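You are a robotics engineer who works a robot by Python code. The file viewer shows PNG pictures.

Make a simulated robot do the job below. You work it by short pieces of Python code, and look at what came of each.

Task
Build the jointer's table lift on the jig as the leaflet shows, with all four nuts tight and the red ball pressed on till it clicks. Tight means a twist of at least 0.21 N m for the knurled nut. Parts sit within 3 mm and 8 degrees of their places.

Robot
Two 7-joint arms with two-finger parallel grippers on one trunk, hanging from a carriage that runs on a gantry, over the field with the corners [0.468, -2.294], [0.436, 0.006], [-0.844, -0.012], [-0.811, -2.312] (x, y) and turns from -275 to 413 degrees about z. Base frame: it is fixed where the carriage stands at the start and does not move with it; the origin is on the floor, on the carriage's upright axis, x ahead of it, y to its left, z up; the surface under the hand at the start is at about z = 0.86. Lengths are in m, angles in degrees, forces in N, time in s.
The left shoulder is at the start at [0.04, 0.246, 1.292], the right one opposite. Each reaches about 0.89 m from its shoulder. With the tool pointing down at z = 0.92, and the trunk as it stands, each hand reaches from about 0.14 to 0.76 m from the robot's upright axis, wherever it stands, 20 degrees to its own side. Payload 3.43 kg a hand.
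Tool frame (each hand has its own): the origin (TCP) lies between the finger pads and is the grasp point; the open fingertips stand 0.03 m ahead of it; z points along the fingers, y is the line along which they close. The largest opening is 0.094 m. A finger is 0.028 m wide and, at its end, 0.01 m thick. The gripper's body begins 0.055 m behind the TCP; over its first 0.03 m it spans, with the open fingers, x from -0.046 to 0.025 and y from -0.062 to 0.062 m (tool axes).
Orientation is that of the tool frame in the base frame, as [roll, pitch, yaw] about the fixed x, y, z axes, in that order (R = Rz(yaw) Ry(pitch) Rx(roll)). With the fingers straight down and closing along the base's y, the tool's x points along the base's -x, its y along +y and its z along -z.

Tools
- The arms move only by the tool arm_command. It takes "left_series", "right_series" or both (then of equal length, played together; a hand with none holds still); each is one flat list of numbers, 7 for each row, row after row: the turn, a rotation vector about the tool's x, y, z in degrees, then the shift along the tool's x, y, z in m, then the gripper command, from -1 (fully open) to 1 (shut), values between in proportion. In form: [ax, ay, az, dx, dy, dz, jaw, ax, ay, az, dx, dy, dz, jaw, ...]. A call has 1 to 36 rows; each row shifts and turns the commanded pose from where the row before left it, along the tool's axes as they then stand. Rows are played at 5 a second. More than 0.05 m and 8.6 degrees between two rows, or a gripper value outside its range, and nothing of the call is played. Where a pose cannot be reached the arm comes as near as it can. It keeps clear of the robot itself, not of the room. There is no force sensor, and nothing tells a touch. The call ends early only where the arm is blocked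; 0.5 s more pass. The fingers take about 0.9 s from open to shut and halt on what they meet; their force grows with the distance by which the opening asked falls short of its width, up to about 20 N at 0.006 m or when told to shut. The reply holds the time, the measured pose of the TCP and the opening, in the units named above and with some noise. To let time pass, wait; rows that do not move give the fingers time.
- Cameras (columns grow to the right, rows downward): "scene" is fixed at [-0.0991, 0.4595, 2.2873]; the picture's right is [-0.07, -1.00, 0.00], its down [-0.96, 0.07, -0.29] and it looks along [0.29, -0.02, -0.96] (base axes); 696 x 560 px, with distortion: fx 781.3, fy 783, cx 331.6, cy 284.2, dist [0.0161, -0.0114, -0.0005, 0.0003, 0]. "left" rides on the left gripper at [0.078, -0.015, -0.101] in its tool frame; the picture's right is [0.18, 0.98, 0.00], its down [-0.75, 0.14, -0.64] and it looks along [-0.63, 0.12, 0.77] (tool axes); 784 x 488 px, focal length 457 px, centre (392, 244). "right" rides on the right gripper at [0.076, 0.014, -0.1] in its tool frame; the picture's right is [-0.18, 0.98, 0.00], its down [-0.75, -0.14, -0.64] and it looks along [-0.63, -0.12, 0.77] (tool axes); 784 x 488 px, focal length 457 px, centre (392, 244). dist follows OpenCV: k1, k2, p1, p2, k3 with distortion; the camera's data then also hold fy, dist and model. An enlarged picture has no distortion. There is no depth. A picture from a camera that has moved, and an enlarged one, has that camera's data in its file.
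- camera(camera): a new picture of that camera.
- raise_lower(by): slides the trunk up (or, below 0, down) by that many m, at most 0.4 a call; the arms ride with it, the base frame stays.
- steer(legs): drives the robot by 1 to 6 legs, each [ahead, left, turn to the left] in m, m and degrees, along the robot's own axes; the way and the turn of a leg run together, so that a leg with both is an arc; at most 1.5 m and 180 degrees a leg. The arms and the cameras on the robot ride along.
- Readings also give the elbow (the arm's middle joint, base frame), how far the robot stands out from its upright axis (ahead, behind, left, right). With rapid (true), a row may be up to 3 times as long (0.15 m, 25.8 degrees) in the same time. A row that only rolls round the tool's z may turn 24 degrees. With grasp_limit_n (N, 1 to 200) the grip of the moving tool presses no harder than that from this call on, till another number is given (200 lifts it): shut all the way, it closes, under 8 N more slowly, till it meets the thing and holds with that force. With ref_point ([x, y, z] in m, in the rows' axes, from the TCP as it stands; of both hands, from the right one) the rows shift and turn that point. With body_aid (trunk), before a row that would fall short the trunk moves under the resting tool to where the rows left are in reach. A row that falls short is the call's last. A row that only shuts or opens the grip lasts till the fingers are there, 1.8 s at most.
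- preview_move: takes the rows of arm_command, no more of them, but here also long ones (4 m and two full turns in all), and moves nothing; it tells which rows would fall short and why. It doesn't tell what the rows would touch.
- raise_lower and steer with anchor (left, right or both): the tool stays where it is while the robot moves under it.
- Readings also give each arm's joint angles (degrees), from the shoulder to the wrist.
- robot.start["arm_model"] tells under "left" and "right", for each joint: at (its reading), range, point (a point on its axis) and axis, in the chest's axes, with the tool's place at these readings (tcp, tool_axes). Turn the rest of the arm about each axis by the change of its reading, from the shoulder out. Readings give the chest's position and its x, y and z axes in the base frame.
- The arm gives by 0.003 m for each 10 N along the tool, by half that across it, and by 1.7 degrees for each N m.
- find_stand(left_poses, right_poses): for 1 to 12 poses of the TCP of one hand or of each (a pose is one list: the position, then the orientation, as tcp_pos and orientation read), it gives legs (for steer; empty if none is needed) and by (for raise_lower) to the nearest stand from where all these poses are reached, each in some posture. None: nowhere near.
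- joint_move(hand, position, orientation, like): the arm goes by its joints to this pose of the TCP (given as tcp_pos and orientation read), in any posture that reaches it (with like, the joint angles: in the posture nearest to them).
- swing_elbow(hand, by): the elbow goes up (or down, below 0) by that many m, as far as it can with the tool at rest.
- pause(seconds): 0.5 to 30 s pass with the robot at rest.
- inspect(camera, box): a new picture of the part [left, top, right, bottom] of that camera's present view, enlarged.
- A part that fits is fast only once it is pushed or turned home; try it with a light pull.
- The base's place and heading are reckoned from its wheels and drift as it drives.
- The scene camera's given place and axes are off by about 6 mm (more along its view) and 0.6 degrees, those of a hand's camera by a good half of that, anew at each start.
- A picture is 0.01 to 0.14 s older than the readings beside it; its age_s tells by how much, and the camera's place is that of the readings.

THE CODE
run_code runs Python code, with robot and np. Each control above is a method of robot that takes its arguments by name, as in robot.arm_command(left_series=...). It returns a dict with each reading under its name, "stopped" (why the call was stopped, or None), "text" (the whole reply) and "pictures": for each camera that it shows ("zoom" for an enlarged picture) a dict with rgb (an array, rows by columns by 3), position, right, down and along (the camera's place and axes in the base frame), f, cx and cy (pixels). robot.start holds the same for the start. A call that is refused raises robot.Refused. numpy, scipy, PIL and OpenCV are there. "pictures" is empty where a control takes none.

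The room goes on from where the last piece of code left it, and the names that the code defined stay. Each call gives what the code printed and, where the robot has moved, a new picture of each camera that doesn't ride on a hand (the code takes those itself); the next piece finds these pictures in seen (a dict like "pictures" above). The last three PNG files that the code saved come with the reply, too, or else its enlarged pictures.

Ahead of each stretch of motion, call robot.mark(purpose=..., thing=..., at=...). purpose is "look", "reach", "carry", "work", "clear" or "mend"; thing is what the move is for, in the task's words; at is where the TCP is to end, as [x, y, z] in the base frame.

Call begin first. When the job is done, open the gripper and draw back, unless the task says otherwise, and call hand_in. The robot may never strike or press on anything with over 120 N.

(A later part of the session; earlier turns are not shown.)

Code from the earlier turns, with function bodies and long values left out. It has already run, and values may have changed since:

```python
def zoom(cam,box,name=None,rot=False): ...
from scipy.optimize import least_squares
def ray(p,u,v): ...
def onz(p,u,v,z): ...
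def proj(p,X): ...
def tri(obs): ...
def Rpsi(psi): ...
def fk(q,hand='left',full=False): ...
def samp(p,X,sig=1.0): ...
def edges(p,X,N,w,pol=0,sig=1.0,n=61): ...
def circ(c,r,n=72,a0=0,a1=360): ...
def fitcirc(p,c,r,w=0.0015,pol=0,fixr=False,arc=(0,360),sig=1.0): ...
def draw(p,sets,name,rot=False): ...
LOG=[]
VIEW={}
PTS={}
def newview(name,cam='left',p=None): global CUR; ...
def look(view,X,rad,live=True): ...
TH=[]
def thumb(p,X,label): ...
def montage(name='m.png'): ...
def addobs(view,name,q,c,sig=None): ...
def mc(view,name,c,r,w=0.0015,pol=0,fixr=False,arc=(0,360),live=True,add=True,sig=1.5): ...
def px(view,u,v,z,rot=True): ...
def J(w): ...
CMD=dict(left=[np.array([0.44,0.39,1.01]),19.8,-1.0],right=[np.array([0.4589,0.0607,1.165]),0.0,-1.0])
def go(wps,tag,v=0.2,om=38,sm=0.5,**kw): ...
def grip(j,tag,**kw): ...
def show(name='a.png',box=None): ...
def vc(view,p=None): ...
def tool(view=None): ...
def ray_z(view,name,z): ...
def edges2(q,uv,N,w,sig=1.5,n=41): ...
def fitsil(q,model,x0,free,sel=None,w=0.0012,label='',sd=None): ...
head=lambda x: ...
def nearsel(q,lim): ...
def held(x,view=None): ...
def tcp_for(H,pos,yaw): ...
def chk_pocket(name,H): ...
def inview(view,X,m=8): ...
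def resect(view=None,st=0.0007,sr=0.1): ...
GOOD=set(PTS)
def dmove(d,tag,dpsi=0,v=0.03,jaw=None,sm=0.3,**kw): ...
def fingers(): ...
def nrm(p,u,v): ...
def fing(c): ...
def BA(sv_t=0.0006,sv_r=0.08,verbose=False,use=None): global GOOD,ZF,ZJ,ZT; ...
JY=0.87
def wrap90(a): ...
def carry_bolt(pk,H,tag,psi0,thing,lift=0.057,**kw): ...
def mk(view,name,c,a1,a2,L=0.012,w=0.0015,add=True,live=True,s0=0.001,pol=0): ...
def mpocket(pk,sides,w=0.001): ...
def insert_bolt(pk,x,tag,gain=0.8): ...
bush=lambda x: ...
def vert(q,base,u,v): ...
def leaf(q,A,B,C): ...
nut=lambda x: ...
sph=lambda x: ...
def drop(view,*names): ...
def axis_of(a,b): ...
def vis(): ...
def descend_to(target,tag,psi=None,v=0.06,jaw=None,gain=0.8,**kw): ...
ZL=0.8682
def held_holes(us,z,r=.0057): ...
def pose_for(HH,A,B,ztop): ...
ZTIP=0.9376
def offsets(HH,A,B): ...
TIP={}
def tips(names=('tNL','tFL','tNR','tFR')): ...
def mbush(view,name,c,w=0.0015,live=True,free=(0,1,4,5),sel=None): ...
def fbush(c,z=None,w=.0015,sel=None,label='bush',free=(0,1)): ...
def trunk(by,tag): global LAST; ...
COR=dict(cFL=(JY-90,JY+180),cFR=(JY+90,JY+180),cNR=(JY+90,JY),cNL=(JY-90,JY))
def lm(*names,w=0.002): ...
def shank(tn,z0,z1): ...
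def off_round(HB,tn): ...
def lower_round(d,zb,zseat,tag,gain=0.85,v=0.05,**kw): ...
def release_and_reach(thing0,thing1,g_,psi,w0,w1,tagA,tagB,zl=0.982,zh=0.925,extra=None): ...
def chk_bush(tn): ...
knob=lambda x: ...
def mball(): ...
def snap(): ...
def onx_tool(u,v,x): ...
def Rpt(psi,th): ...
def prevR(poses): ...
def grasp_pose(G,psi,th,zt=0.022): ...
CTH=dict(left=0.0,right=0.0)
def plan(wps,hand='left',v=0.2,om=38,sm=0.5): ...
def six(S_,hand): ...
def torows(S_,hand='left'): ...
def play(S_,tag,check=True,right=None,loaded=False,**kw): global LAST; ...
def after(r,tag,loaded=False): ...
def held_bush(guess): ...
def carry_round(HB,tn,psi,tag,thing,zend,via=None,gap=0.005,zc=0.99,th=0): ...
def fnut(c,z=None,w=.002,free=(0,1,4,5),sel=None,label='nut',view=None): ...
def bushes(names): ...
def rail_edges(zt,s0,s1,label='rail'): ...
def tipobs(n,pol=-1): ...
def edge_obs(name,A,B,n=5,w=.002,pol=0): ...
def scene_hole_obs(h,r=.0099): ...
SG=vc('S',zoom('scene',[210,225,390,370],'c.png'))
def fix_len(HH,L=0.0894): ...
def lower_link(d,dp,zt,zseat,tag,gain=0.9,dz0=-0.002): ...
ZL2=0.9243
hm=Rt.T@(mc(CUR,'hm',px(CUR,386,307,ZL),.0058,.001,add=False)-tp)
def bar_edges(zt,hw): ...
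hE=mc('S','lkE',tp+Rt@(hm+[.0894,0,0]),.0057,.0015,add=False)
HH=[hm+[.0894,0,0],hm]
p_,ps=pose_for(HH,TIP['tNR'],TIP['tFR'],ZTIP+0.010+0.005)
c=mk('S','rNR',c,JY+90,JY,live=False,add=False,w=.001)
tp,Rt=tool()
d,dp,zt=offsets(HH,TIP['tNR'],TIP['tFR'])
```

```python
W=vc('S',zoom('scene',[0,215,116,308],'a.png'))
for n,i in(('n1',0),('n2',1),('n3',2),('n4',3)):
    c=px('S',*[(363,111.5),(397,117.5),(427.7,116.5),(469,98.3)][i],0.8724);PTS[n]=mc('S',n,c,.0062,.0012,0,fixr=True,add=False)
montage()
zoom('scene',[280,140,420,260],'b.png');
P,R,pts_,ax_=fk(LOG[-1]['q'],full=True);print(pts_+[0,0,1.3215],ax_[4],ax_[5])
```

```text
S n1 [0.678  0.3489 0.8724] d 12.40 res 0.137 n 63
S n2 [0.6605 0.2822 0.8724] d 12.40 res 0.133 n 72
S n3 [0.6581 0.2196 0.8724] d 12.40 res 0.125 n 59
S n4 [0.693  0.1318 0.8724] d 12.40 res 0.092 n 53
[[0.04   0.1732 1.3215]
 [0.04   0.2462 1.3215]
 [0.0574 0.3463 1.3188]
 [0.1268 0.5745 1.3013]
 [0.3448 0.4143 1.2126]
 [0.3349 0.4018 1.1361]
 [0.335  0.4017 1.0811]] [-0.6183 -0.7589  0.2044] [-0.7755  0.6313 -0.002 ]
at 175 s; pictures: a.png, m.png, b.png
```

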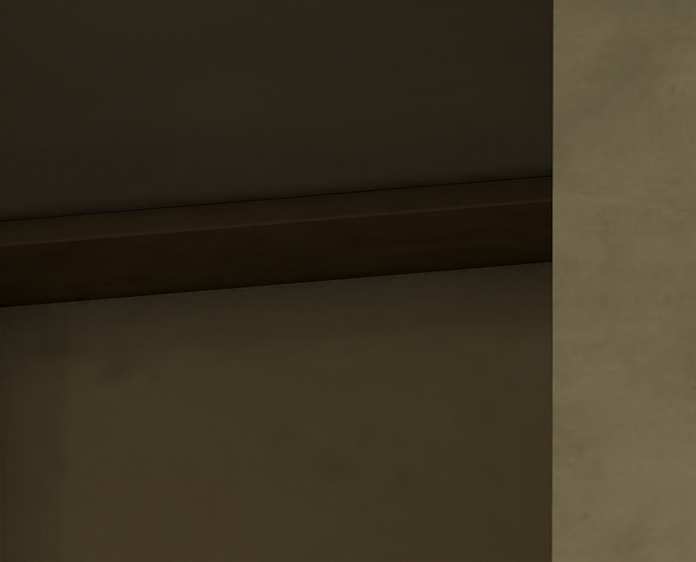

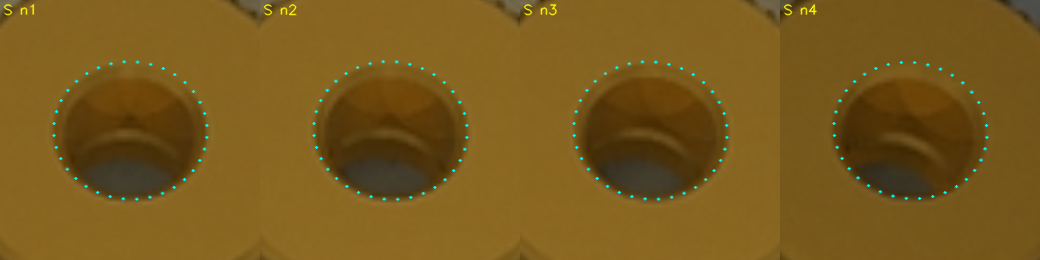

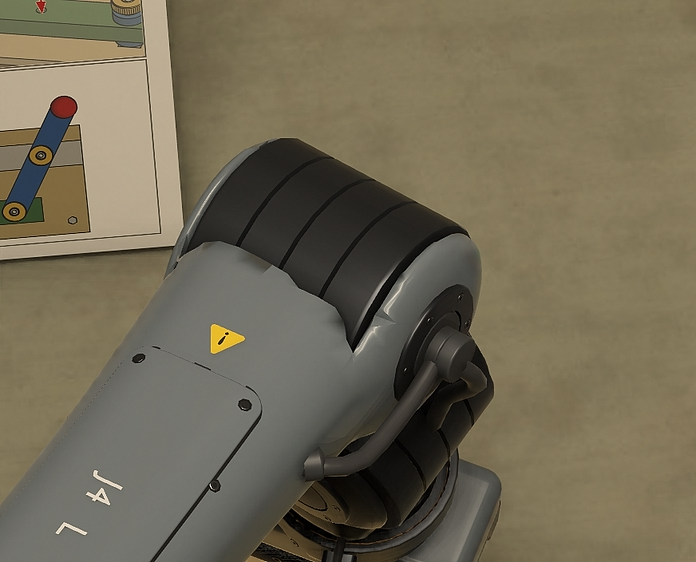

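```python
A=onz(W,0,306,0);B=onz(W,551,262,0);print('skirting foot',A,B)
def onplane(q,u,v,P0,n): d=ray(q,u,v);return q['position']+d*((P0-q['position'])@n)/(d@n)
n_=np.array([1,0,0.]);Tq=onplane(W,551,202,B,n_);print('skirting top',Tq,'wall',onz(W,551,177,Tq[2]),onz(W,0,220,Tq[2]))
Dq=vc('S',zoom('scene',[280,140,420,260]))
j5=pts_[4]+[0,0,1.3215]
for u,v in[(275,138),(470,235),(175,250),(420,340),(450,345)]:print((u,v),onz(Dq,u,v,j5[2]+0.01)-j5)
print(proj(Dq,j5))
```

```text
skirting foot [0.7108 1.4399 0.    ] [0.7141 1.1582 0.    ]
skirting top [0.7141 1.1316 0.0886] wall [0.7273 1.1319 0.0886] [0.7245 1.4042 0.0886]
(275, 138) [0.049  0.0122 0.01  ]
(470, 235) [ 0.0113 -0.0466  0.01  ]
(175, 250) [0.013  0.0462 0.01  ]
(420, 340) [-0.0227 -0.028   0.01  ]
(450, 345) [-0.0251 -0.0372  0.01  ]
[324.6016 290.7511]
at 175 s; pictures: 714_zoom.png
```

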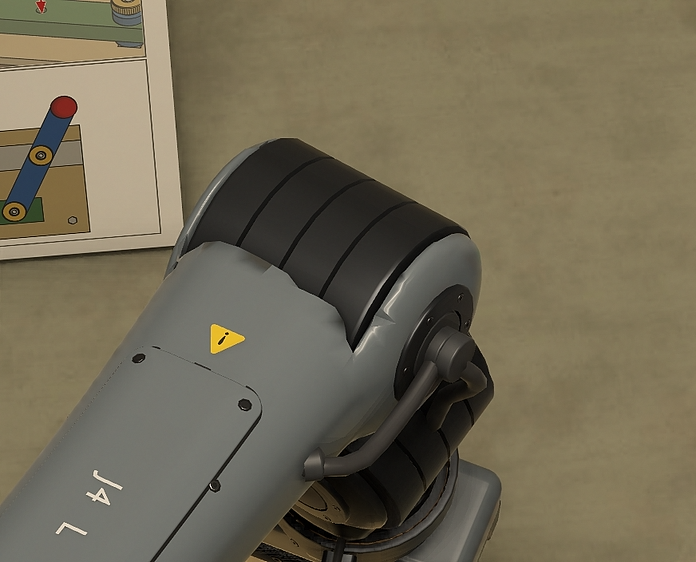

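```python
c=CMD['left'][0]
robot.mark(purpose='clear',thing='long blue lever',at=[c[0],c[1],0.985])
grip(J(0.046),'L87',loaded=True);show('b.png')
g_=PTS['n2'].copy()
robot.mark(purpose='reach',thing='first knurled nut',at=[g_[0],g_[1],0.89])
wp=[(np.r_[c[:2],0.988],None,None,0.13),(np.r_[g_[:2],0.975]+[-0.035,0.012,0],0,J(0.044)),(np.r_[g_[:2],0.928],None,None,0.12)]
S_=plan(wp+[(np.r_[g_[:2],0.889],None,None,0.1)]);t=robot.preview_move(left_series=torows(S_).ravel().tolist())['text'];print(t)
assert 'every row' in t
go(wp,'L88');show('a.png');vis()
SG=vc('S',zoom('scene',[210,215,400,368],'c.png'))
P,R,pts_,ax_=fk(LOG[-1]['q'],full=True);print(pts_[4])
```

```text
L87 t=175.6 w=45.9 cmd [0.3362 0.4021 0.9479] -25.9 0 | err cam [-1.6  0.5 -1.9] rd [-1.6 -1.4 -0.5] rot [ 0.04 -0.05  0.2 ] q [  81   80 -102  121  -73  -12  104] cz 1.3215
every row is in reach
L88 t=178.8 w=43.7 cmd [0.6605 0.2822 0.928 ] 0.0 0 | err cam [-2.  -0.8 -1.1] rd [-1.5 -0.3 -0.4] rot [-0.08  0.2   0.  ] q [  83    8 -124   22  -68   29  111] cz 1.3227
{'uD': [93, 282], 'n2': [388, 341], 'n1': [234, 275], 'n3': [563, 377]}
[ 0.6471  0.2465 -0.137 ]
at 179 s; pictures: scene, b.png, a.png, c.png
```

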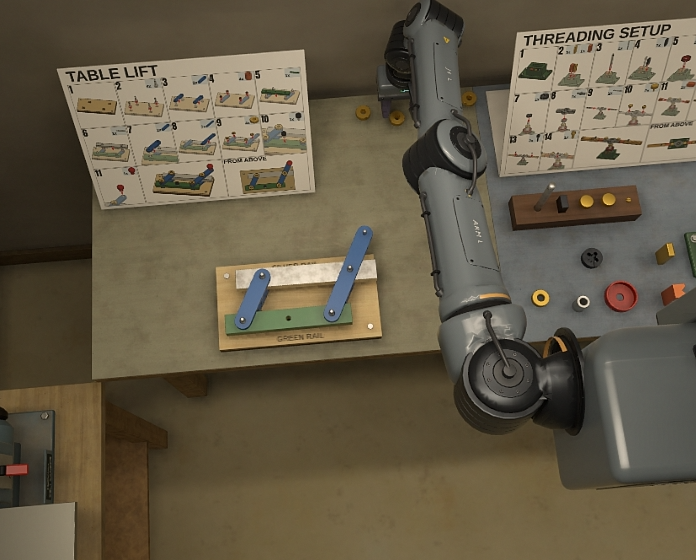

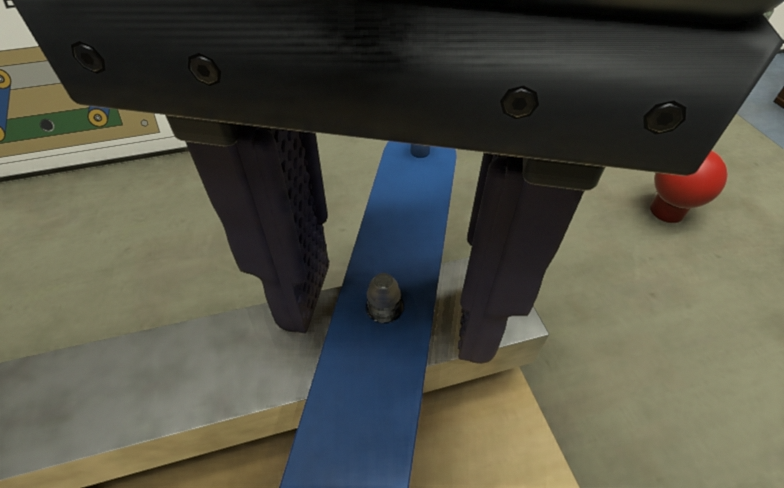

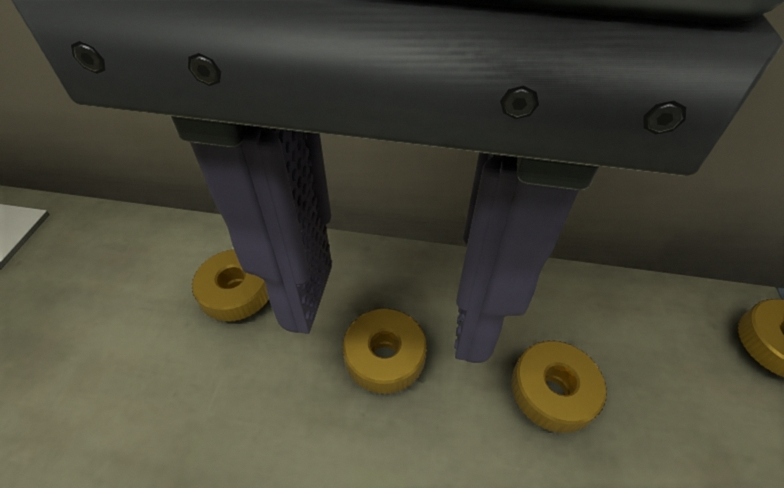

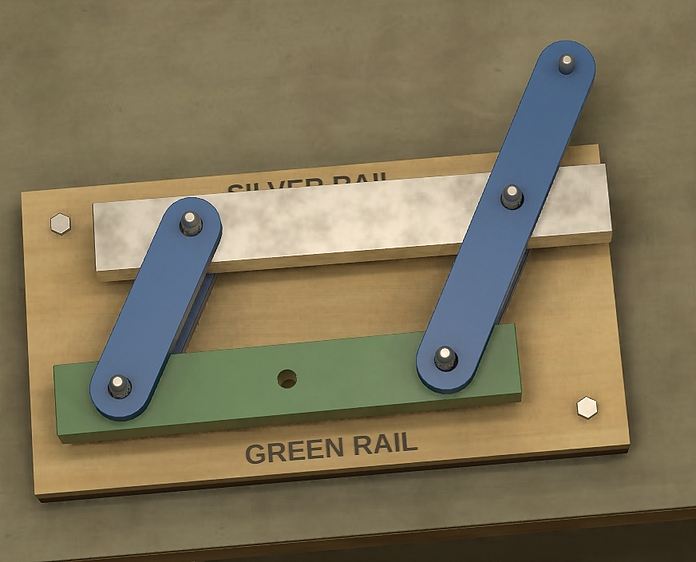

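```python
tips();TH.clear()
ZRT=0.9139
def sg(u,v,z): return onz(SG,u,v,z)
RC=dict(rNR=((611,231),JY+90,JY),rFR=((604,164),JY+90,JY+180),rFL=((94,203),JY-90,JY+180),rNL=((97,271),JY-90,JY),
        qNR=((520,392),JY+90,JY),qFR=((515,324),JY+90,JY+180),qFL=((54,365),JY-90,JY+180),qNL=((58,435),JY-90,JY))
for n,((u,v),a1,a2) in RC.items():
    PTS[n]=mk('S',n,sg(u,v,ZRT),a1,a2,add=False,w=.001,L=.01);GOOD.add(n);COR[n]=(a1,a2)
PTS['gH']=mc('S','gH',sg(287,378,ZRT),.0048,.001,add=False);GOOD.add('gH')
PTS['peg']=mc('S','peg',sg(566,60,.9368),.0021,.001,-1,add=False);GOOD.add('peg')
def mnut(n,c,add=True,w=.001):
    c=mc(CUR,n,c,.0143,w*1.5,0,fixr=True,add=False);TH.pop();return mc(CUR,n,c,.00625,.0005,0,add=add)
mnut('n2',px(CUR,385,344,.8724));mnut('n3',px(CUR,562,380,.8724))
print(tri([(vc(v),*proj(vc(v),ray_z(v,'n2',.8724))) for v in('L68','L70',CUR)]))
montage()
```

```text
S tNL [0.2483 0.6027 0.9376] d 4.46 res 0.070 n 90
S tFL [0.3294 0.5639 0.9376] d 4.50 res 0.089 n 90
S tNR [0.2512 0.4429 0.9376] d 4.29 res 0.076 n 90
S tFR [0.3315 0.4038 0.9376] d 4.45 res 0.084 n 90
S rNR [0.3144 0.3545 0.9139] res [0.084 0.065]
S rFR [0.3501 0.3548 0.9139] res [0.08 0.06]
S rFL [0.3476 0.6139 0.9139] res [0.105 0.14 ]
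S rNL [0.3121 0.6138 0.9139] res [0.06  0.085]
S qNR [0.2345 0.4066 0.9139] res [0.06  0.055]
S qFR [0.27   0.4065 0.9139] res [0.1  0.11]
S qFL [0.2653 0.6369 0.9139] res [0.08  0.085]
S qNL [0.2294 0.6355 0.9139] res [0.055 0.08 ]
S gH [0.2497 0.5214 0.9139] d 9.81 res 0.086 n 89
S peg [0.3987 0.371  0.9368] d 4.02 res 0.092 n 90
L88 n2 [0.6595 0.2831 0.8724] d 28.60 res 0.039 n 77
L88 n2 [0.6595 0.2831 0.8724] d 12.45 res 0.009 n 58
L88 n3 [0.6572 0.2202 0.8724] d 28.60 res 0.037 n 80
L88 n3 [0.6572 0.2202 0.8724] d 12.45 res 0.008 n 76
(array([0.6583, 0.2827, 0.8748]), [np.float64(0.0002939025126514289), np.float64(0.00027058389319833677), np.float64(0.0001515380931019638)])
at 179 s; pictures: m.png
```

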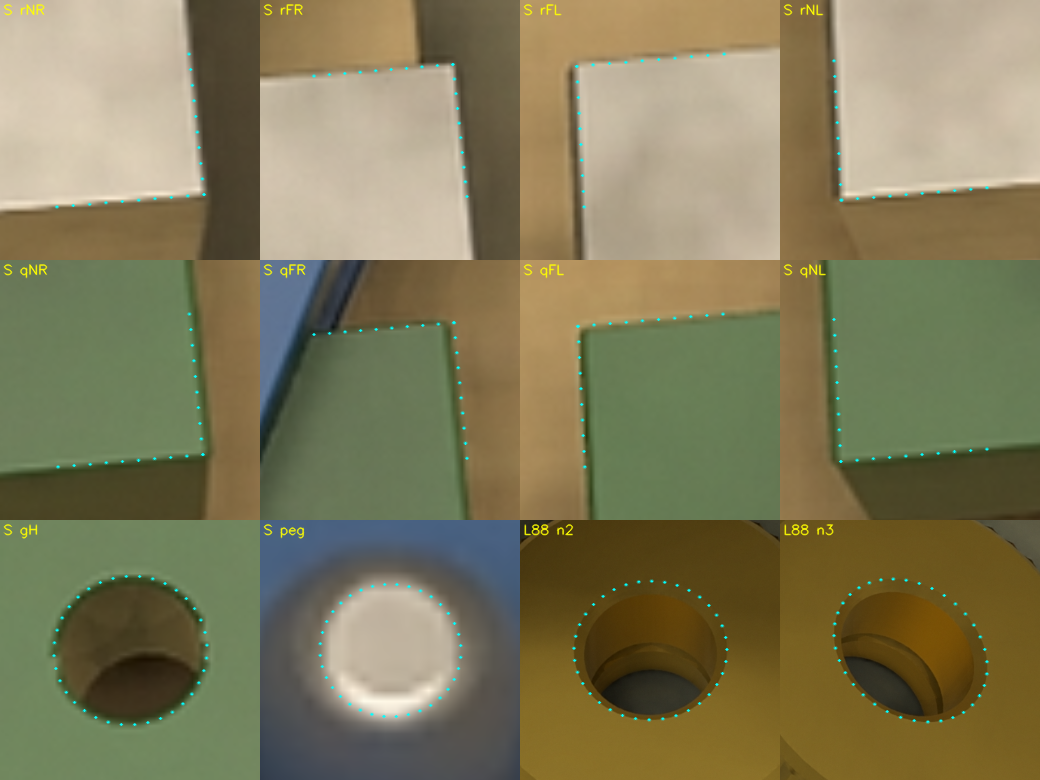

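```python
ZN=0.8734
n2=ray_z(CUR,'n2',ZN);PTS['n2']=n2.copy();PTS['n3']=ray_z(CUR,'n3',ZN);GOOD.add('n3');print(n2,PTS['n3'])
descend_to(np.r_[n2[:2],0.8905],'L89',gain=0.7)
mnut('n2',PTS['n2']);mnut('n3',PTS['n3']);resect();tp,Rt=tool();print(Rt.T@(PTS['n2']-tp));TH.clear();show('a.png')
```

```text
[0.659  0.283  0.8734] [0.6567 0.2205 0.8734]
L89 t=179.9 w=43.5 cmd [0.6599 0.2833 0.8905] 0.0 0 | err cam [-2.6 -2.   0.2] rd [-1.5 -1.8  0.4] rot [-0.03  0.21  0.05] q [  79    5 -134   17  -60   37  117] cz 1.3228
L89 n2 [0.6591 0.2828 0.8734] d 28.60 res 0.095 n 41
L89 n2 [0.6589 0.2828 0.8734] d 12.50 res 0.049 n 32
L89 n3 [0.6571 0.2198 0.8734] d 28.60 res 0.114 n 56
L89 n3 [0.6571 0.22   0.8734] d 12.08 res 0.046 n 33
resect L89 {'n2': 1.2, 'n3': 1.3} shift [ 0.02  0.26 -0.27] rot [-0.01  0.01  0.09] | tool-cmd [-1.63 -1.24 -0.01] dpsi -0.03 tilt [-0.17  0.04]
[-0.0007  0.0009  0.0171]
at 180 s; pictures: scene, a.png
```

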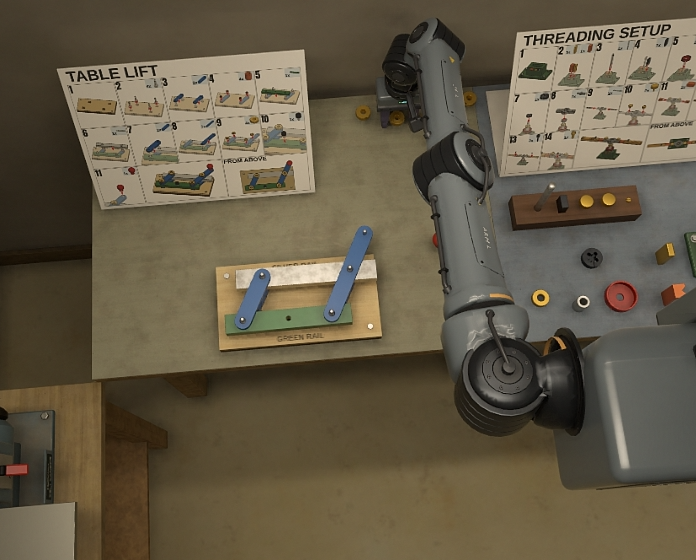

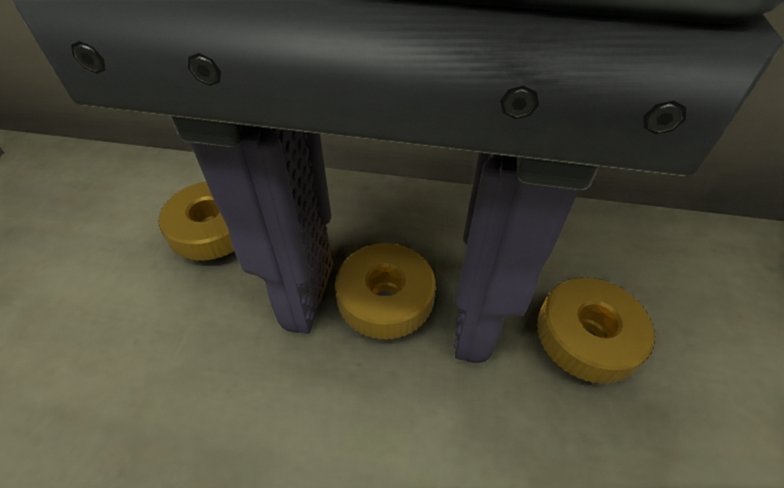

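```python
def search_circ(q,c,rings,R=0.003,step=0.00015,arc=(0,360)):
    "best centre for concentric rings [(r,dz)] by summed edge strength"
    g=np.arange(-R,R+1e-9,step);G=np.stack(np.meshgrid(g,g,indexing='ij'),-1).reshape(-1,2);G=np.c_[G,np.zeros(len(G))];sc=0
    for r_,dz in rings:
        X,N=circ(np.asarray(c)+[0,0,dz],r_,48,*arc);P=X[None]+G[:,None]
        a=np.log(samp(q,P+N*0.00015,1.5)+15);b=np.log(samp(q,P-N*0.00015,1.5)+15)
        sc=sc+np.sqrt(np.nan_to_num(np.linalg.norm(a-b,axis=-1))).mean(1)
    return np.asarray(c)+G[np.argmax(sc)]
def mnut(n,c,add=False,R=0.003):
    q=look(CUR,c,.018);c=search_circ(q,c,[(.00622,0),(.0143,0),(.0055,-.0007)],R)
    c,r_,res,k=fitcirc(q,c,.00622,.0003,0,True,sig=1.5)
    thumb(q,np.r_[circ(c,.00622,30)[0],circ(c,.0143,40)[0]],CUR+' '+n);print(CUR,n,c,'res %.3f n %d'%(res*1e3,k))
    if add:addobs(CUR,n,q,c)
    return c
drop(CUR,'n2','n3')
grip(1,'L90');mnut('n3',PTS['n3'],True);resect()
tp,Rt=tool();HN=Rt.T@(mnut('n2',np.r_[tp[:2],ZN])-tp);print(HN*1e3);montage();show('a.png',[270,200,500,380]);
```

```text
L90 t=180.9 w=28.6 cmd [0.6599 0.2833 0.8905] 0.0 0 | err cam [-3.5 -2.9  0.1] rd [-1.5 -1.7  0.4] rot [0.24 0.35 0.21] q [  79    5 -134   17  -61   37  117] cz 1.3227
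L90 n3 [0.6577 0.2198 0.8734] res 0.025 n 69
resect L90 {'n3': 0.2} shift [-0.5   0.39 -0.5 ] rot [0.03 0.02 0.02] | tool-cmd [-2.59 -1.43 -0.34] dpsi 0.17 tilt [-0.31  0.22]
L90 n2 [0.659  0.2818 0.8734] res 0.034 n 69
[-1.7443 -0.1511 16.7515]
at 181 s; pictures: scene, m.png, a.png
```

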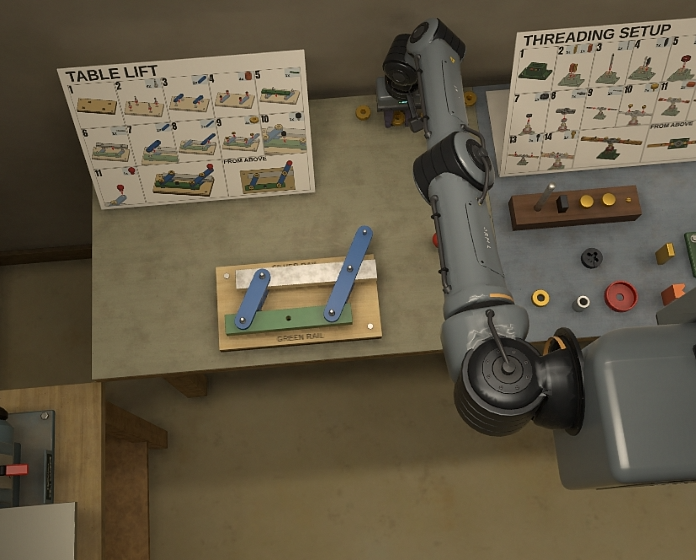

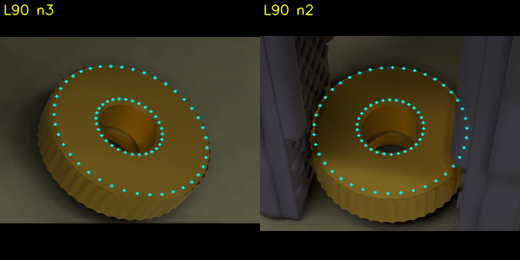

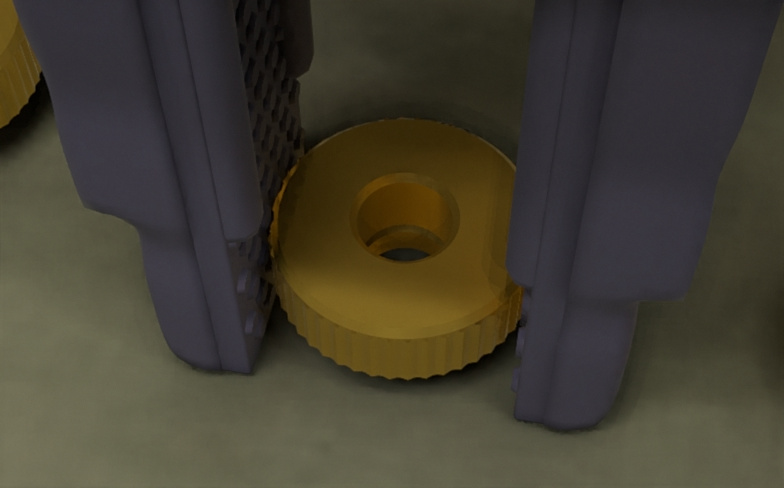

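```python
HN[1]=-0.0001;NH=0.015;HB=HN+[0,0,NH];c=CMD['left'][0]
carry_round(HB,'tFR',33,'L91','first knurled nut',0.929,via=[(c+[-0.004,0,0.04],None,None,0.11),(c+[-0.06,0.02,0.095],6,None,0.17)],zc=0.988,gap=0.005)
print([l for l in LAST['text'].split('\n') if 'allow' in l])
```

```text
L91 t=184.1 w=28.6 cmd [0.33   0.403  0.9744] 33.0 0 | err cam [-2.5 -2.9  0. ] rd [-2.  -2.1  0.1] rot [ 0.1  -0.05  0.01] q [  94   82 -111  125  -76   -9  164] cz 1.3215
{'gL': [626, 205], 'gC': [774, 280], 'pinT': [254, 53], 'lkM': [203, 43], 'l1R': [126, 99], 'sL': [759, 200], 'lkE': [145, 17], 'l1L': [102, 52], 'l2R': [9, 123], 'pFR': [388, 379], 'pNL': [17, 243], 'pNR': [174, 456], 'pFL': [188, 202], 'cFL': [169, 113], 'tFL': [150, 119], 'cFR': [536, 389], 'tNR': [105, 399], 'tFR': [389, 308], 'uC': [280, 132], 'uD': [674, 93], 'rNR': [465, 475], 'n1': [760, 112], 'rFR': [527, 394], 'rFL': [153, 105], 'rNL': [94, 132], 'qFR': [250, 463], 'gH': [42, 294], 'peg': [574, 250]}
["left joints allow a turn about the tool's z of: [330.0, 0.0]"]
at 184 s; pictures: scene, a.png
```

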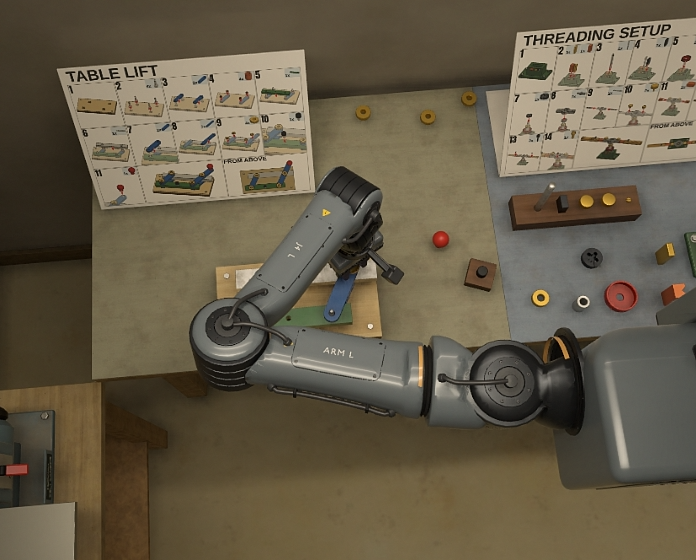

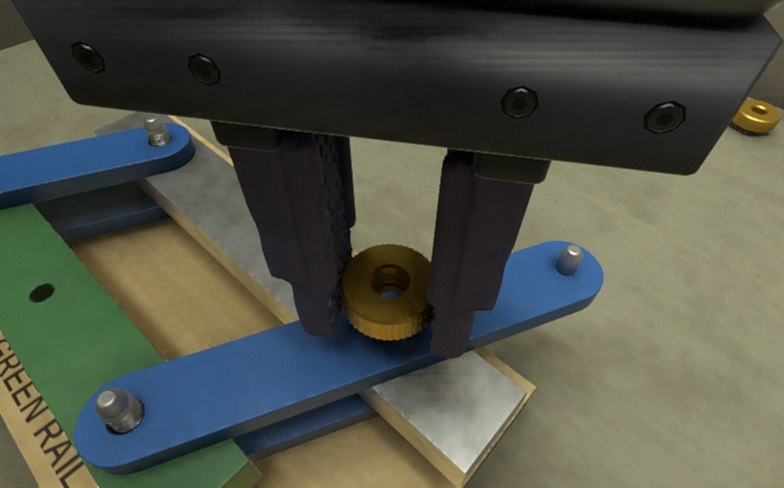

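```python
def lm(*names,w=0.002):
    for n in names:
        if n in COR:mk(CUR,n,PTS[n],*COR[n],w=w,L=.01)
        elif n[0]=='t' or n=='peg':
            if n!='peg':PTS[n]=TIP[n].copy()
            GOOD.add(n);q=look(CUR,PTS[n],.006);r0=.00215 if n!='peg' else .0018
            c=search_circ(q,PTS[n],[(r0,0),(r0+.0005,-.0003)],w);c,r_,res,k=fitcirc(q,c,r0,.0003,0,True,sig=1.5)
            thumb(q,circ(c,r0,30)[0],CUR+' '+n);print(CUR,n,np.round((c-PTS[n])*1e3,2),k);addobs(CUR,n,q,c,1.5e-4)
        elif n[0]=='n':mnut(n,PTS[n],True)
        else:mc(CUR,n,PTS[n],.0048,w)
    resect()
lm('tNR','peg','gH','cFR');tp,Rt=tool();print((Rt.T@(mnut('held',tp+Rt@HN)-tp)-HN)*1e3);montage()
d,zb=off_round(HB,'tFR')
```

```text
L91 tNR [0.35 0.13 0.  ] 67
L91 peg [0.41 0.11 0.  ] 79
L91 gH [0.2499 0.5219 0.9139] d 9.49 res 0.044 n 90
L91 cFR [0.3725 0.3551 0.88  ] res [0.011 0.007]
resect L91 {'tNR': 0.2, 'peg': 0.4, 'gH': 1.0, 'cFR': 1.3} shift [-0.5  0.2 -0. ] rot [ 0.05 -0.09 -0.02] | tool-cmd [-2.22 -2.   -0.01] dpsi -0.04 tilt [ 0.06 -0.01]
L91 held [0.3292 0.4018 0.9576] res 0.029 n 60
[ 0.0862 -0.0206 -0.    ]
offset [ 2.19  2.01 -4.99]
at 184 s; pictures: m.png
```

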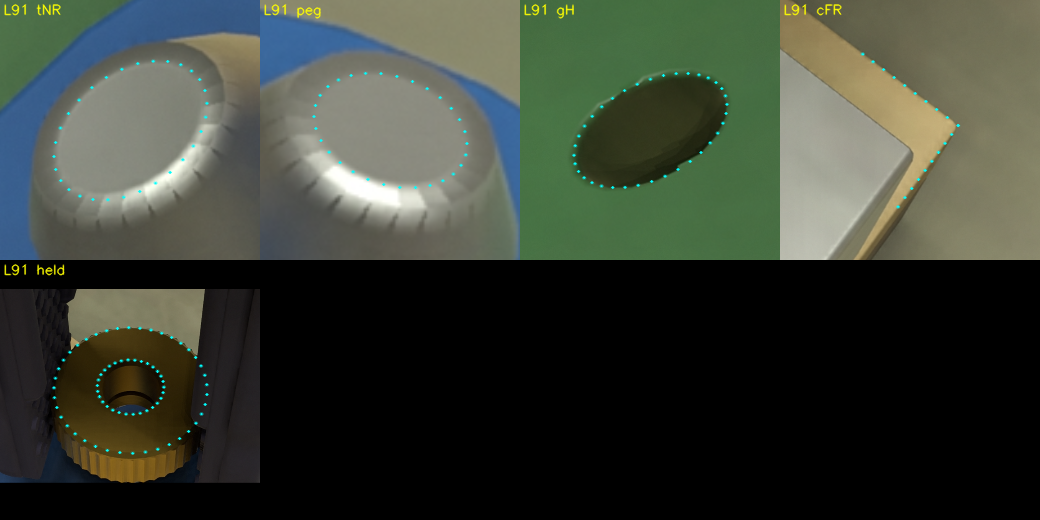

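```python
c=CMD['left'][0];dd=d*0.8
go([(c+dd+[0,0,-0.003],None,None,0.012),(c+dd+[0,0,0.9285-zb],None,None,0.02)],'L92',sm=0.35,loaded=True)
lm('tNR','peg','gH','cFR');tp,Rt=tool();print((Rt.T@(mnut('held',tp+Rt@HN)-tp)-HN)*1e3);TH.clear()
d,zb=off_round(HB,'tFR');print('bottom',zb);show('a.png',[270,200,500,380]);
```

```text
L92 t=185.4 w=28.6 cmd [0.3317 0.4046 0.9603] 33.0 0 | err cam [-3.4 -1.8  1.8] rd [-2.  -1.3  0.8] rot [ 0.04 -0.02 -0.01] q [  92   81 -112  123  -74  -10  163] cz 1.3217
L92 tNR [-0.74 -0.77  0.  ] 67
L92 peg [-2.06 -0.2   0.  ] 75
L92 gH [0.2487 0.5206 0.9139] d 9.41 res 0.040 n 90
L92 cFR [0.3706 0.355  0.88  ] res [0.006 0.007]
resect L92 {'tNR': 0.1, 'peg': 0.4, 'gH': 0.8, 'cFR': 1.7} shift [0.6  0.31 1.02] rot [ 0.   -0.14 -0.04] | tool-cmd [-1.87 -1.43  2.35] dpsi -0.07 tilt [ 0.11 -0.06]
L92 held [0.3312 0.4037 0.9459] res 0.032 n 54
[ 0.2995 -0.0951 -0.0002]
offset [ 0.05 -0.14  6.74]
bottom 0.9308642031586097
at 185 s; pictures: scene, a.png
```

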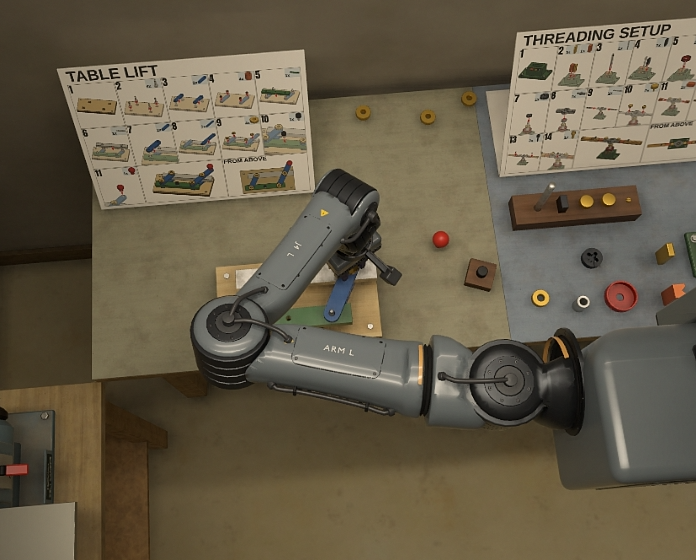

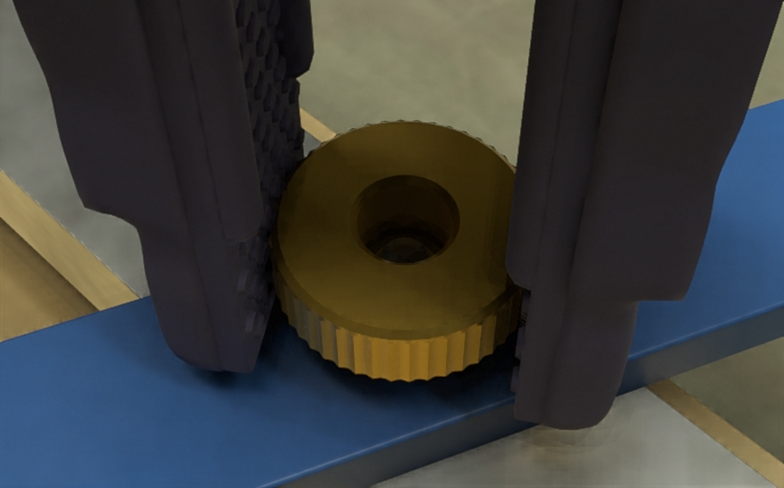

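```python
def roll_profile(total,mx=23.5):
    n=max(2,int(np.ceil(abs(total)/mx+1.2)));w_=np.ones(n);w_[0]=w_[-1]=0.45
    if n>5:w_[1]=w_[-2]=0.9
    a=w_/w_.sum()*total
    return a if abs(a).max()<=mx else roll_profile(total,mx*0.97)
def turn(deg,tag,ref=None,dz=0.0,pre=None,post=None,loaded=True,**kw):
    "roll clockwise (seen from above) by deg about the vertical through ref (tool axes)"
    global LAST
    p,ps,j=CMD['left'];assert CTH['left']==0;ref=np.zeros(3) if ref is None else np.r_[ref[:2],0]
    rows=[];R=Rpsi(ps);P=p+R@ref
    for dW,jj in (pre or []):
        j=j if jj is None else jj;rows.append([0,0,0,*(R.T@np.asarray(dW,float)),j]);P=P+dW
    for a in roll_profile(deg):rows.append([0,0,a,0,0,dz*a/deg,j])
    ps-=deg;R=Rpsi(ps);P=P-[0,0,dz]
    for dW,jj in (post or []):
        j=j if jj is None else jj;rows.append([0,0,0,*(R.T@np.asarray(dW,float)),j]);P=P+dW
    a=dict(left_series=[float(x) for r_ in rows for x in r_])
    if ref.any():a['ref_point']=[float(x) for x in ref]
    r=robot.arm_command(**a,**kw);LAST=r;CMD['left']=[P-R@ref,ps,j];after(r,tag,loaded)
    if r['stopped']:print(r['text']);raise RuntimeError('stopped')
    return r
robot.mark(purpose='work',thing='first knurled nut',at=CMD['left'][0].tolist())
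try: turn(325,'L93',ref=HN,dz=0.0005)
except robot.Refused as e:
    print('refused:',e);turn(325,'L93',ref=HN)
show('a.png');vis()
```

```text
L93 t=189.0 w=28.6 cmd [0.3325 0.4039 0.9598] -292.0 0 | err cam [-1.6 -1.6  1.6] rd [-1.5 -1.8  2.2] rot [0.15 0.33 0.33] q [  97   80 -117  123  -72  -10 -161] cz 1.3224
{'pinT': [477, 32], 'lkM': [442, 12], 'l1R': [352, 39], 'l2R': [265, 30], 'l3L': [207, 23], 'l3R': [187, 75], 'pFR': [390, 371], 'pNL': [209, 117], 'pNR': [194, 324], 'pFL': [337, 137], 'cFL': [373, 60], 'tFL': [328, 49], 'tNL': [179, 30], 'cFR': [529, 479], 'cNL': [155, 84], 'tNR': [140, 239], 'tFR': [389, 294], 'uC': [455, 110], 'rFR': [485, 466], 'rFL': [352, 44], 'rNL': [296, 50], 'qNR': [101, 375], 'qFR': [211, 356], 'qFL': [222, 40], 'qNL': [165, 46], 'gH': [181, 153], 'peg': [640, 350]}
at 189 s; pictures: scene, a.png
```

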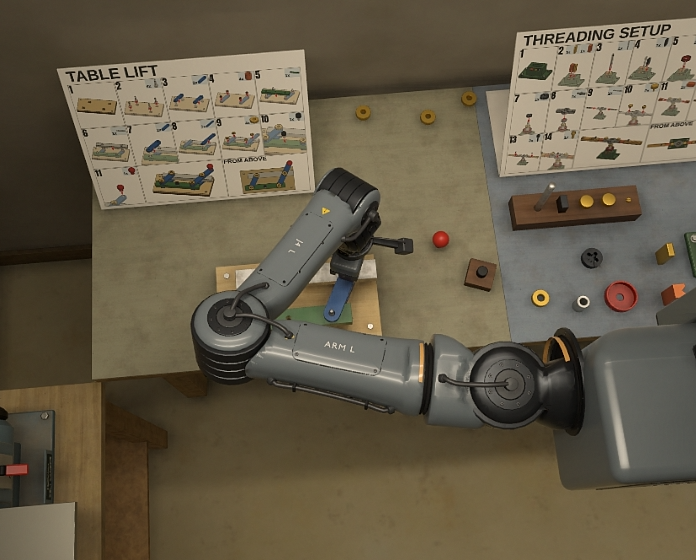

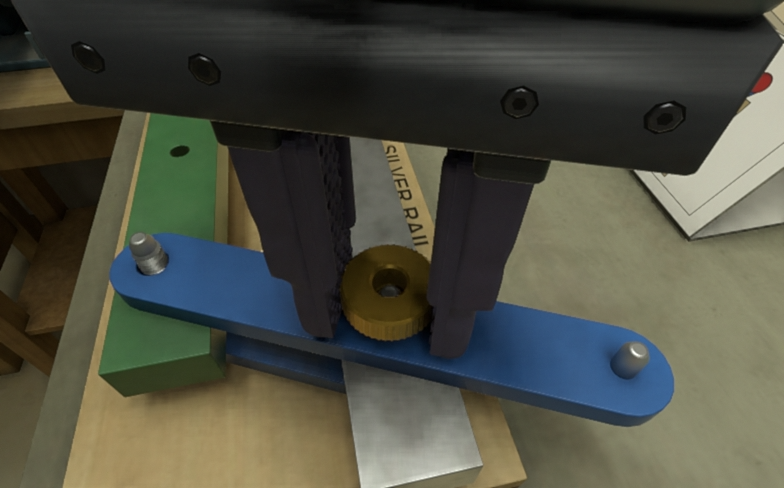

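```python
lm('tNR','peg','gH','qNR','cFR',w=.003);tp,Rt=tool();h=Rt.T@(mnut('held',tp+Rt@HN)-tp);print((h-HN)*1e3);montage()
d,zb=off_round(HB,'tFR');print('bottom',zb);show('a.png',[270,200,500,380]);
```

```text
L93 tNR [-0.81  0.91  0.  ] 77
L93 peg [0.02 0.25 0.  ] 80
L93 gH [0.2489 0.5227 0.9139] d 9.47 res 0.030 n 90
L93 qNR [0.2334 0.4068 0.9139] res [0.019 0.022]
Traceback (most recent call last):
  File "code111", line 2, in <module>
    lm('tNR','peg','gH','qNR','cFR',w=.003);tp,Rt=tool();h=Rt.T@(mnut('held',tp+Rt@HN)-tp);print((h-HN)*1e3);montage()
    ~~^^^^^^^^^^^^^^^^^^^^^^^^^^^^^^^^^^^^^
  File "code108", line 4, in lm
    if n in COR:mk(CUR,n,PTS[n],*COR[n],w=w,L=.01)
                ~~^^^^^^^^^^^^^^^^^^^^^^^^^^^^^^^^
  File "code37", line 11, in mk
    thumb(q,np.vstack([c+np.linspace(0,L,10)[:,None]*d for d in dirs]),view+' '+name);print(view,name,np.round(c,4),'res',np.round(np.array(rs)*1e3,3))
    ~~~~~^^^^^^^^^^^^^^^^^^^^^^^^^^^^^^^^^^^^^^^^^^^^^^^^^^^^^^^^^^^^^^^^^^^^^^^^^^^^
  File "code16", line 34, in thumb
    for u,v in (uv-c)*s*sg+130: cv2.circle(im,(int(u*16),int(v*16)),14,(0,255,255),-1,cv2.LINE_AA,4)
                                               ~~~^^^^^^
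ValueError: cannot convert float NaN to integer
at 189 s; pictures: 779_zoom.png, 780_zoom.png, 781_zoom.png
```

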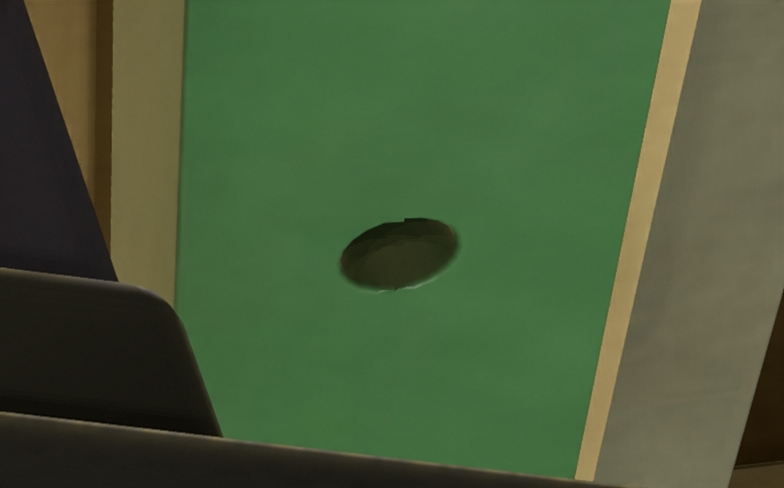

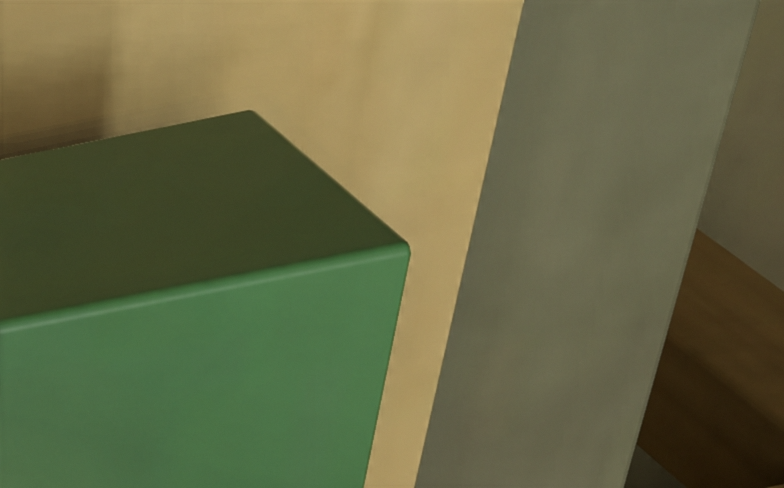

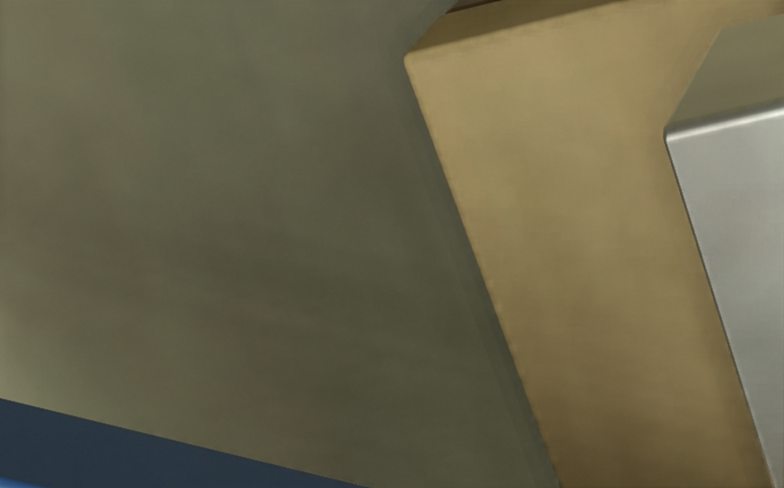

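```python
TH.clear();resect();lm('cFR',w=.001);tp,Rt=tool();h=Rt.T@(mnut('held',tp+Rt@HN)-tp);print((h-HN)*1e3);TH.clear()
d,zb=off_round(HB,'tFR');print('bottom',zb)
def bore(c,name='a.png',zs=()):
    "enlarged, brightened bore with the tip's outline drawn for some depths"
    q=look(CUR,c,.008);im=(np.clip((q['rgb']/255.)**0.55*1.25,0,1)*255).astype(np.uint8);q2=dict(q,rgb=im)
    draw(q2,[circ(c-[0,0,z],.00215,16)[0] for z in zs],name,True);return q
bore(tp+Rt@h,zs=((tp+Rt@h)[2]-ZTIP,));
```

```text
resect L93 {'tNR': 0.5, 'peg': 0.1, 'gH': 0.2, 'qNR': 3.8} shift [ 0.17 -0.   -0.69] rot [ 0.   -0.07 -0.07] | tool-cmd [-1.23 -1.73  1.24] dpsi 0.34 tilt [-0.23  0.13]
L93 cFR [0.3718 0.3549 0.88  ] res [0.009 0.007]
resect L93 {'tNR': 0.4, 'peg': 0.1, 'gH': 0.2, 'qNR': 3.8, 'cFR': 1.1} shift [ 0.16 -0.   -0.69] rot [ 0.   -0.07 -0.07] | tool-cmd [-1.23 -1.73  1.24] dpsi 0.34 tilt [-0.23  0.13]
L93 held [0.3319 0.4034 0.9443] res 0.024 n 59
[ 0.2932 -0.0532 -0.0004]
offset [-0.38  0.05  8.35]
bottom 0.9292502367694891
at 189 s; pictures: a.png
```

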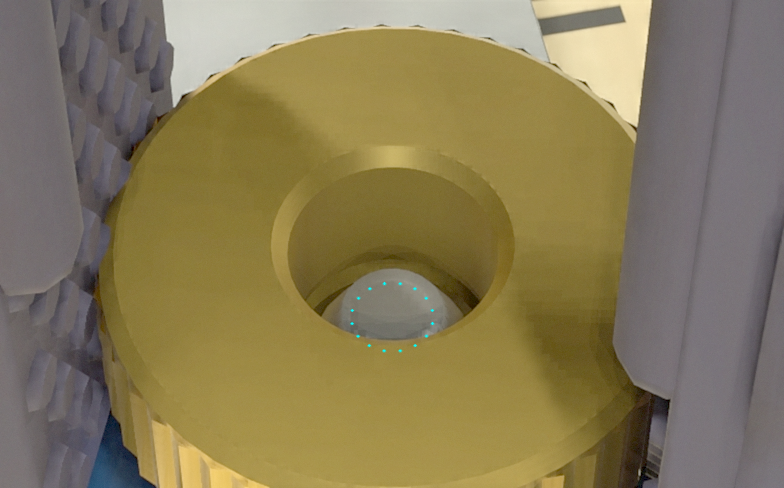

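```python
def rewind(deg,tag,shift=(0,0,0),w=0.040):
    global LAST
    p,ps,j=CMD['left'];j=J(w);rows=[[0,0,0,0,0,0,j]];A=roll_profile(deg);shift=np.asarray(shift,float)
    for i,a in enumerate(A):
        s=shift*(0.5 if i<2 else 0);rows.append([0,0,-a,*(Rpsi(ps).T@s),j]);ps+=a
    r=robot.arm_command(left_series=[float(x) for r_ in rows for x in r_]);LAST=r;CMD['left']=[p+shift,ps,j];after(r,tag)
    if r['stopped']:print(r['text']);raise RuntimeError('stopped')
def nut_state(tn,ztop,R=0.003):
    "the nut's top: its height from the bolt's place, and its centre in the tool"
    q=vc(CUR);c=mnut('nut',np.r_[TIP[tn][:2],ztop],R=R);d=c-q['position'];s=((TIP[tn]-q['position'])[:2]@d[:2])/(d[:2]@d[:2]);X=q['position']+s*d
    tp,Rt=tool();print('nut top by the bolt axis %.4f, sideways %.2f mm; at %.4f in tool'%(X[2],1e3*np.linalg.norm((X-TIP[tn])[:2]),ztop),np.round(Rt.T@(c-tp)*1e3,2));return c
c=CMD['left'][0];tgt=np.r_[TIP['tFR'][:2]+[0.0017,0.0017],0.9443+0.0173]
rewind(325,'L94',tgt-c)
lm('tNR','peg','gH','cFR');cn=nut_state('tFR',0.9443);montage();bore(cn,zs=(0.9443-ZTIP,));
```

```text
L94 t=193.0 w=40.3 cmd [0.3332 0.4055 0.9616] 33.0 0 | err cam [-1.  -0.2 -0.3] rd [-2.   0.4 -0.2] rot [-0.05  0.25  0.3 ] q [  91   81 -110  122  -74  -10  163] cz 1.3235
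L94 tNR [0.41 1.02 0.  ] 65
L94 peg [-0.07  1.31  0.  ] 82
L94 gH [0.25   0.5225 0.9139] d 9.44 res 0.032 n 90
L94 cFR [0.372  0.3563 0.88  ] res [0.008 0.008]
resect L94 {'tNR': 0.1, 'peg': 0.2, 'gH': 0.5, 'cFR': 0.4} shift [-0.43 -1.15  0.46] rot [ 0.04 -0.07 -0.01] | tool-cmd [-1.56 -1.24  0.2 ] dpsi 0.20 tilt [-0.19 -0.11]
L94 nut [0.3315 0.4038 0.9443] res 0.019 n 57
nut top by the bolt axis 0.9443, sideways 0.04 mm; at 0.9443 in tool [ 0.27 -0.34 17.5 ]
at 193 s; pictures: scene, m.png, a.png
```

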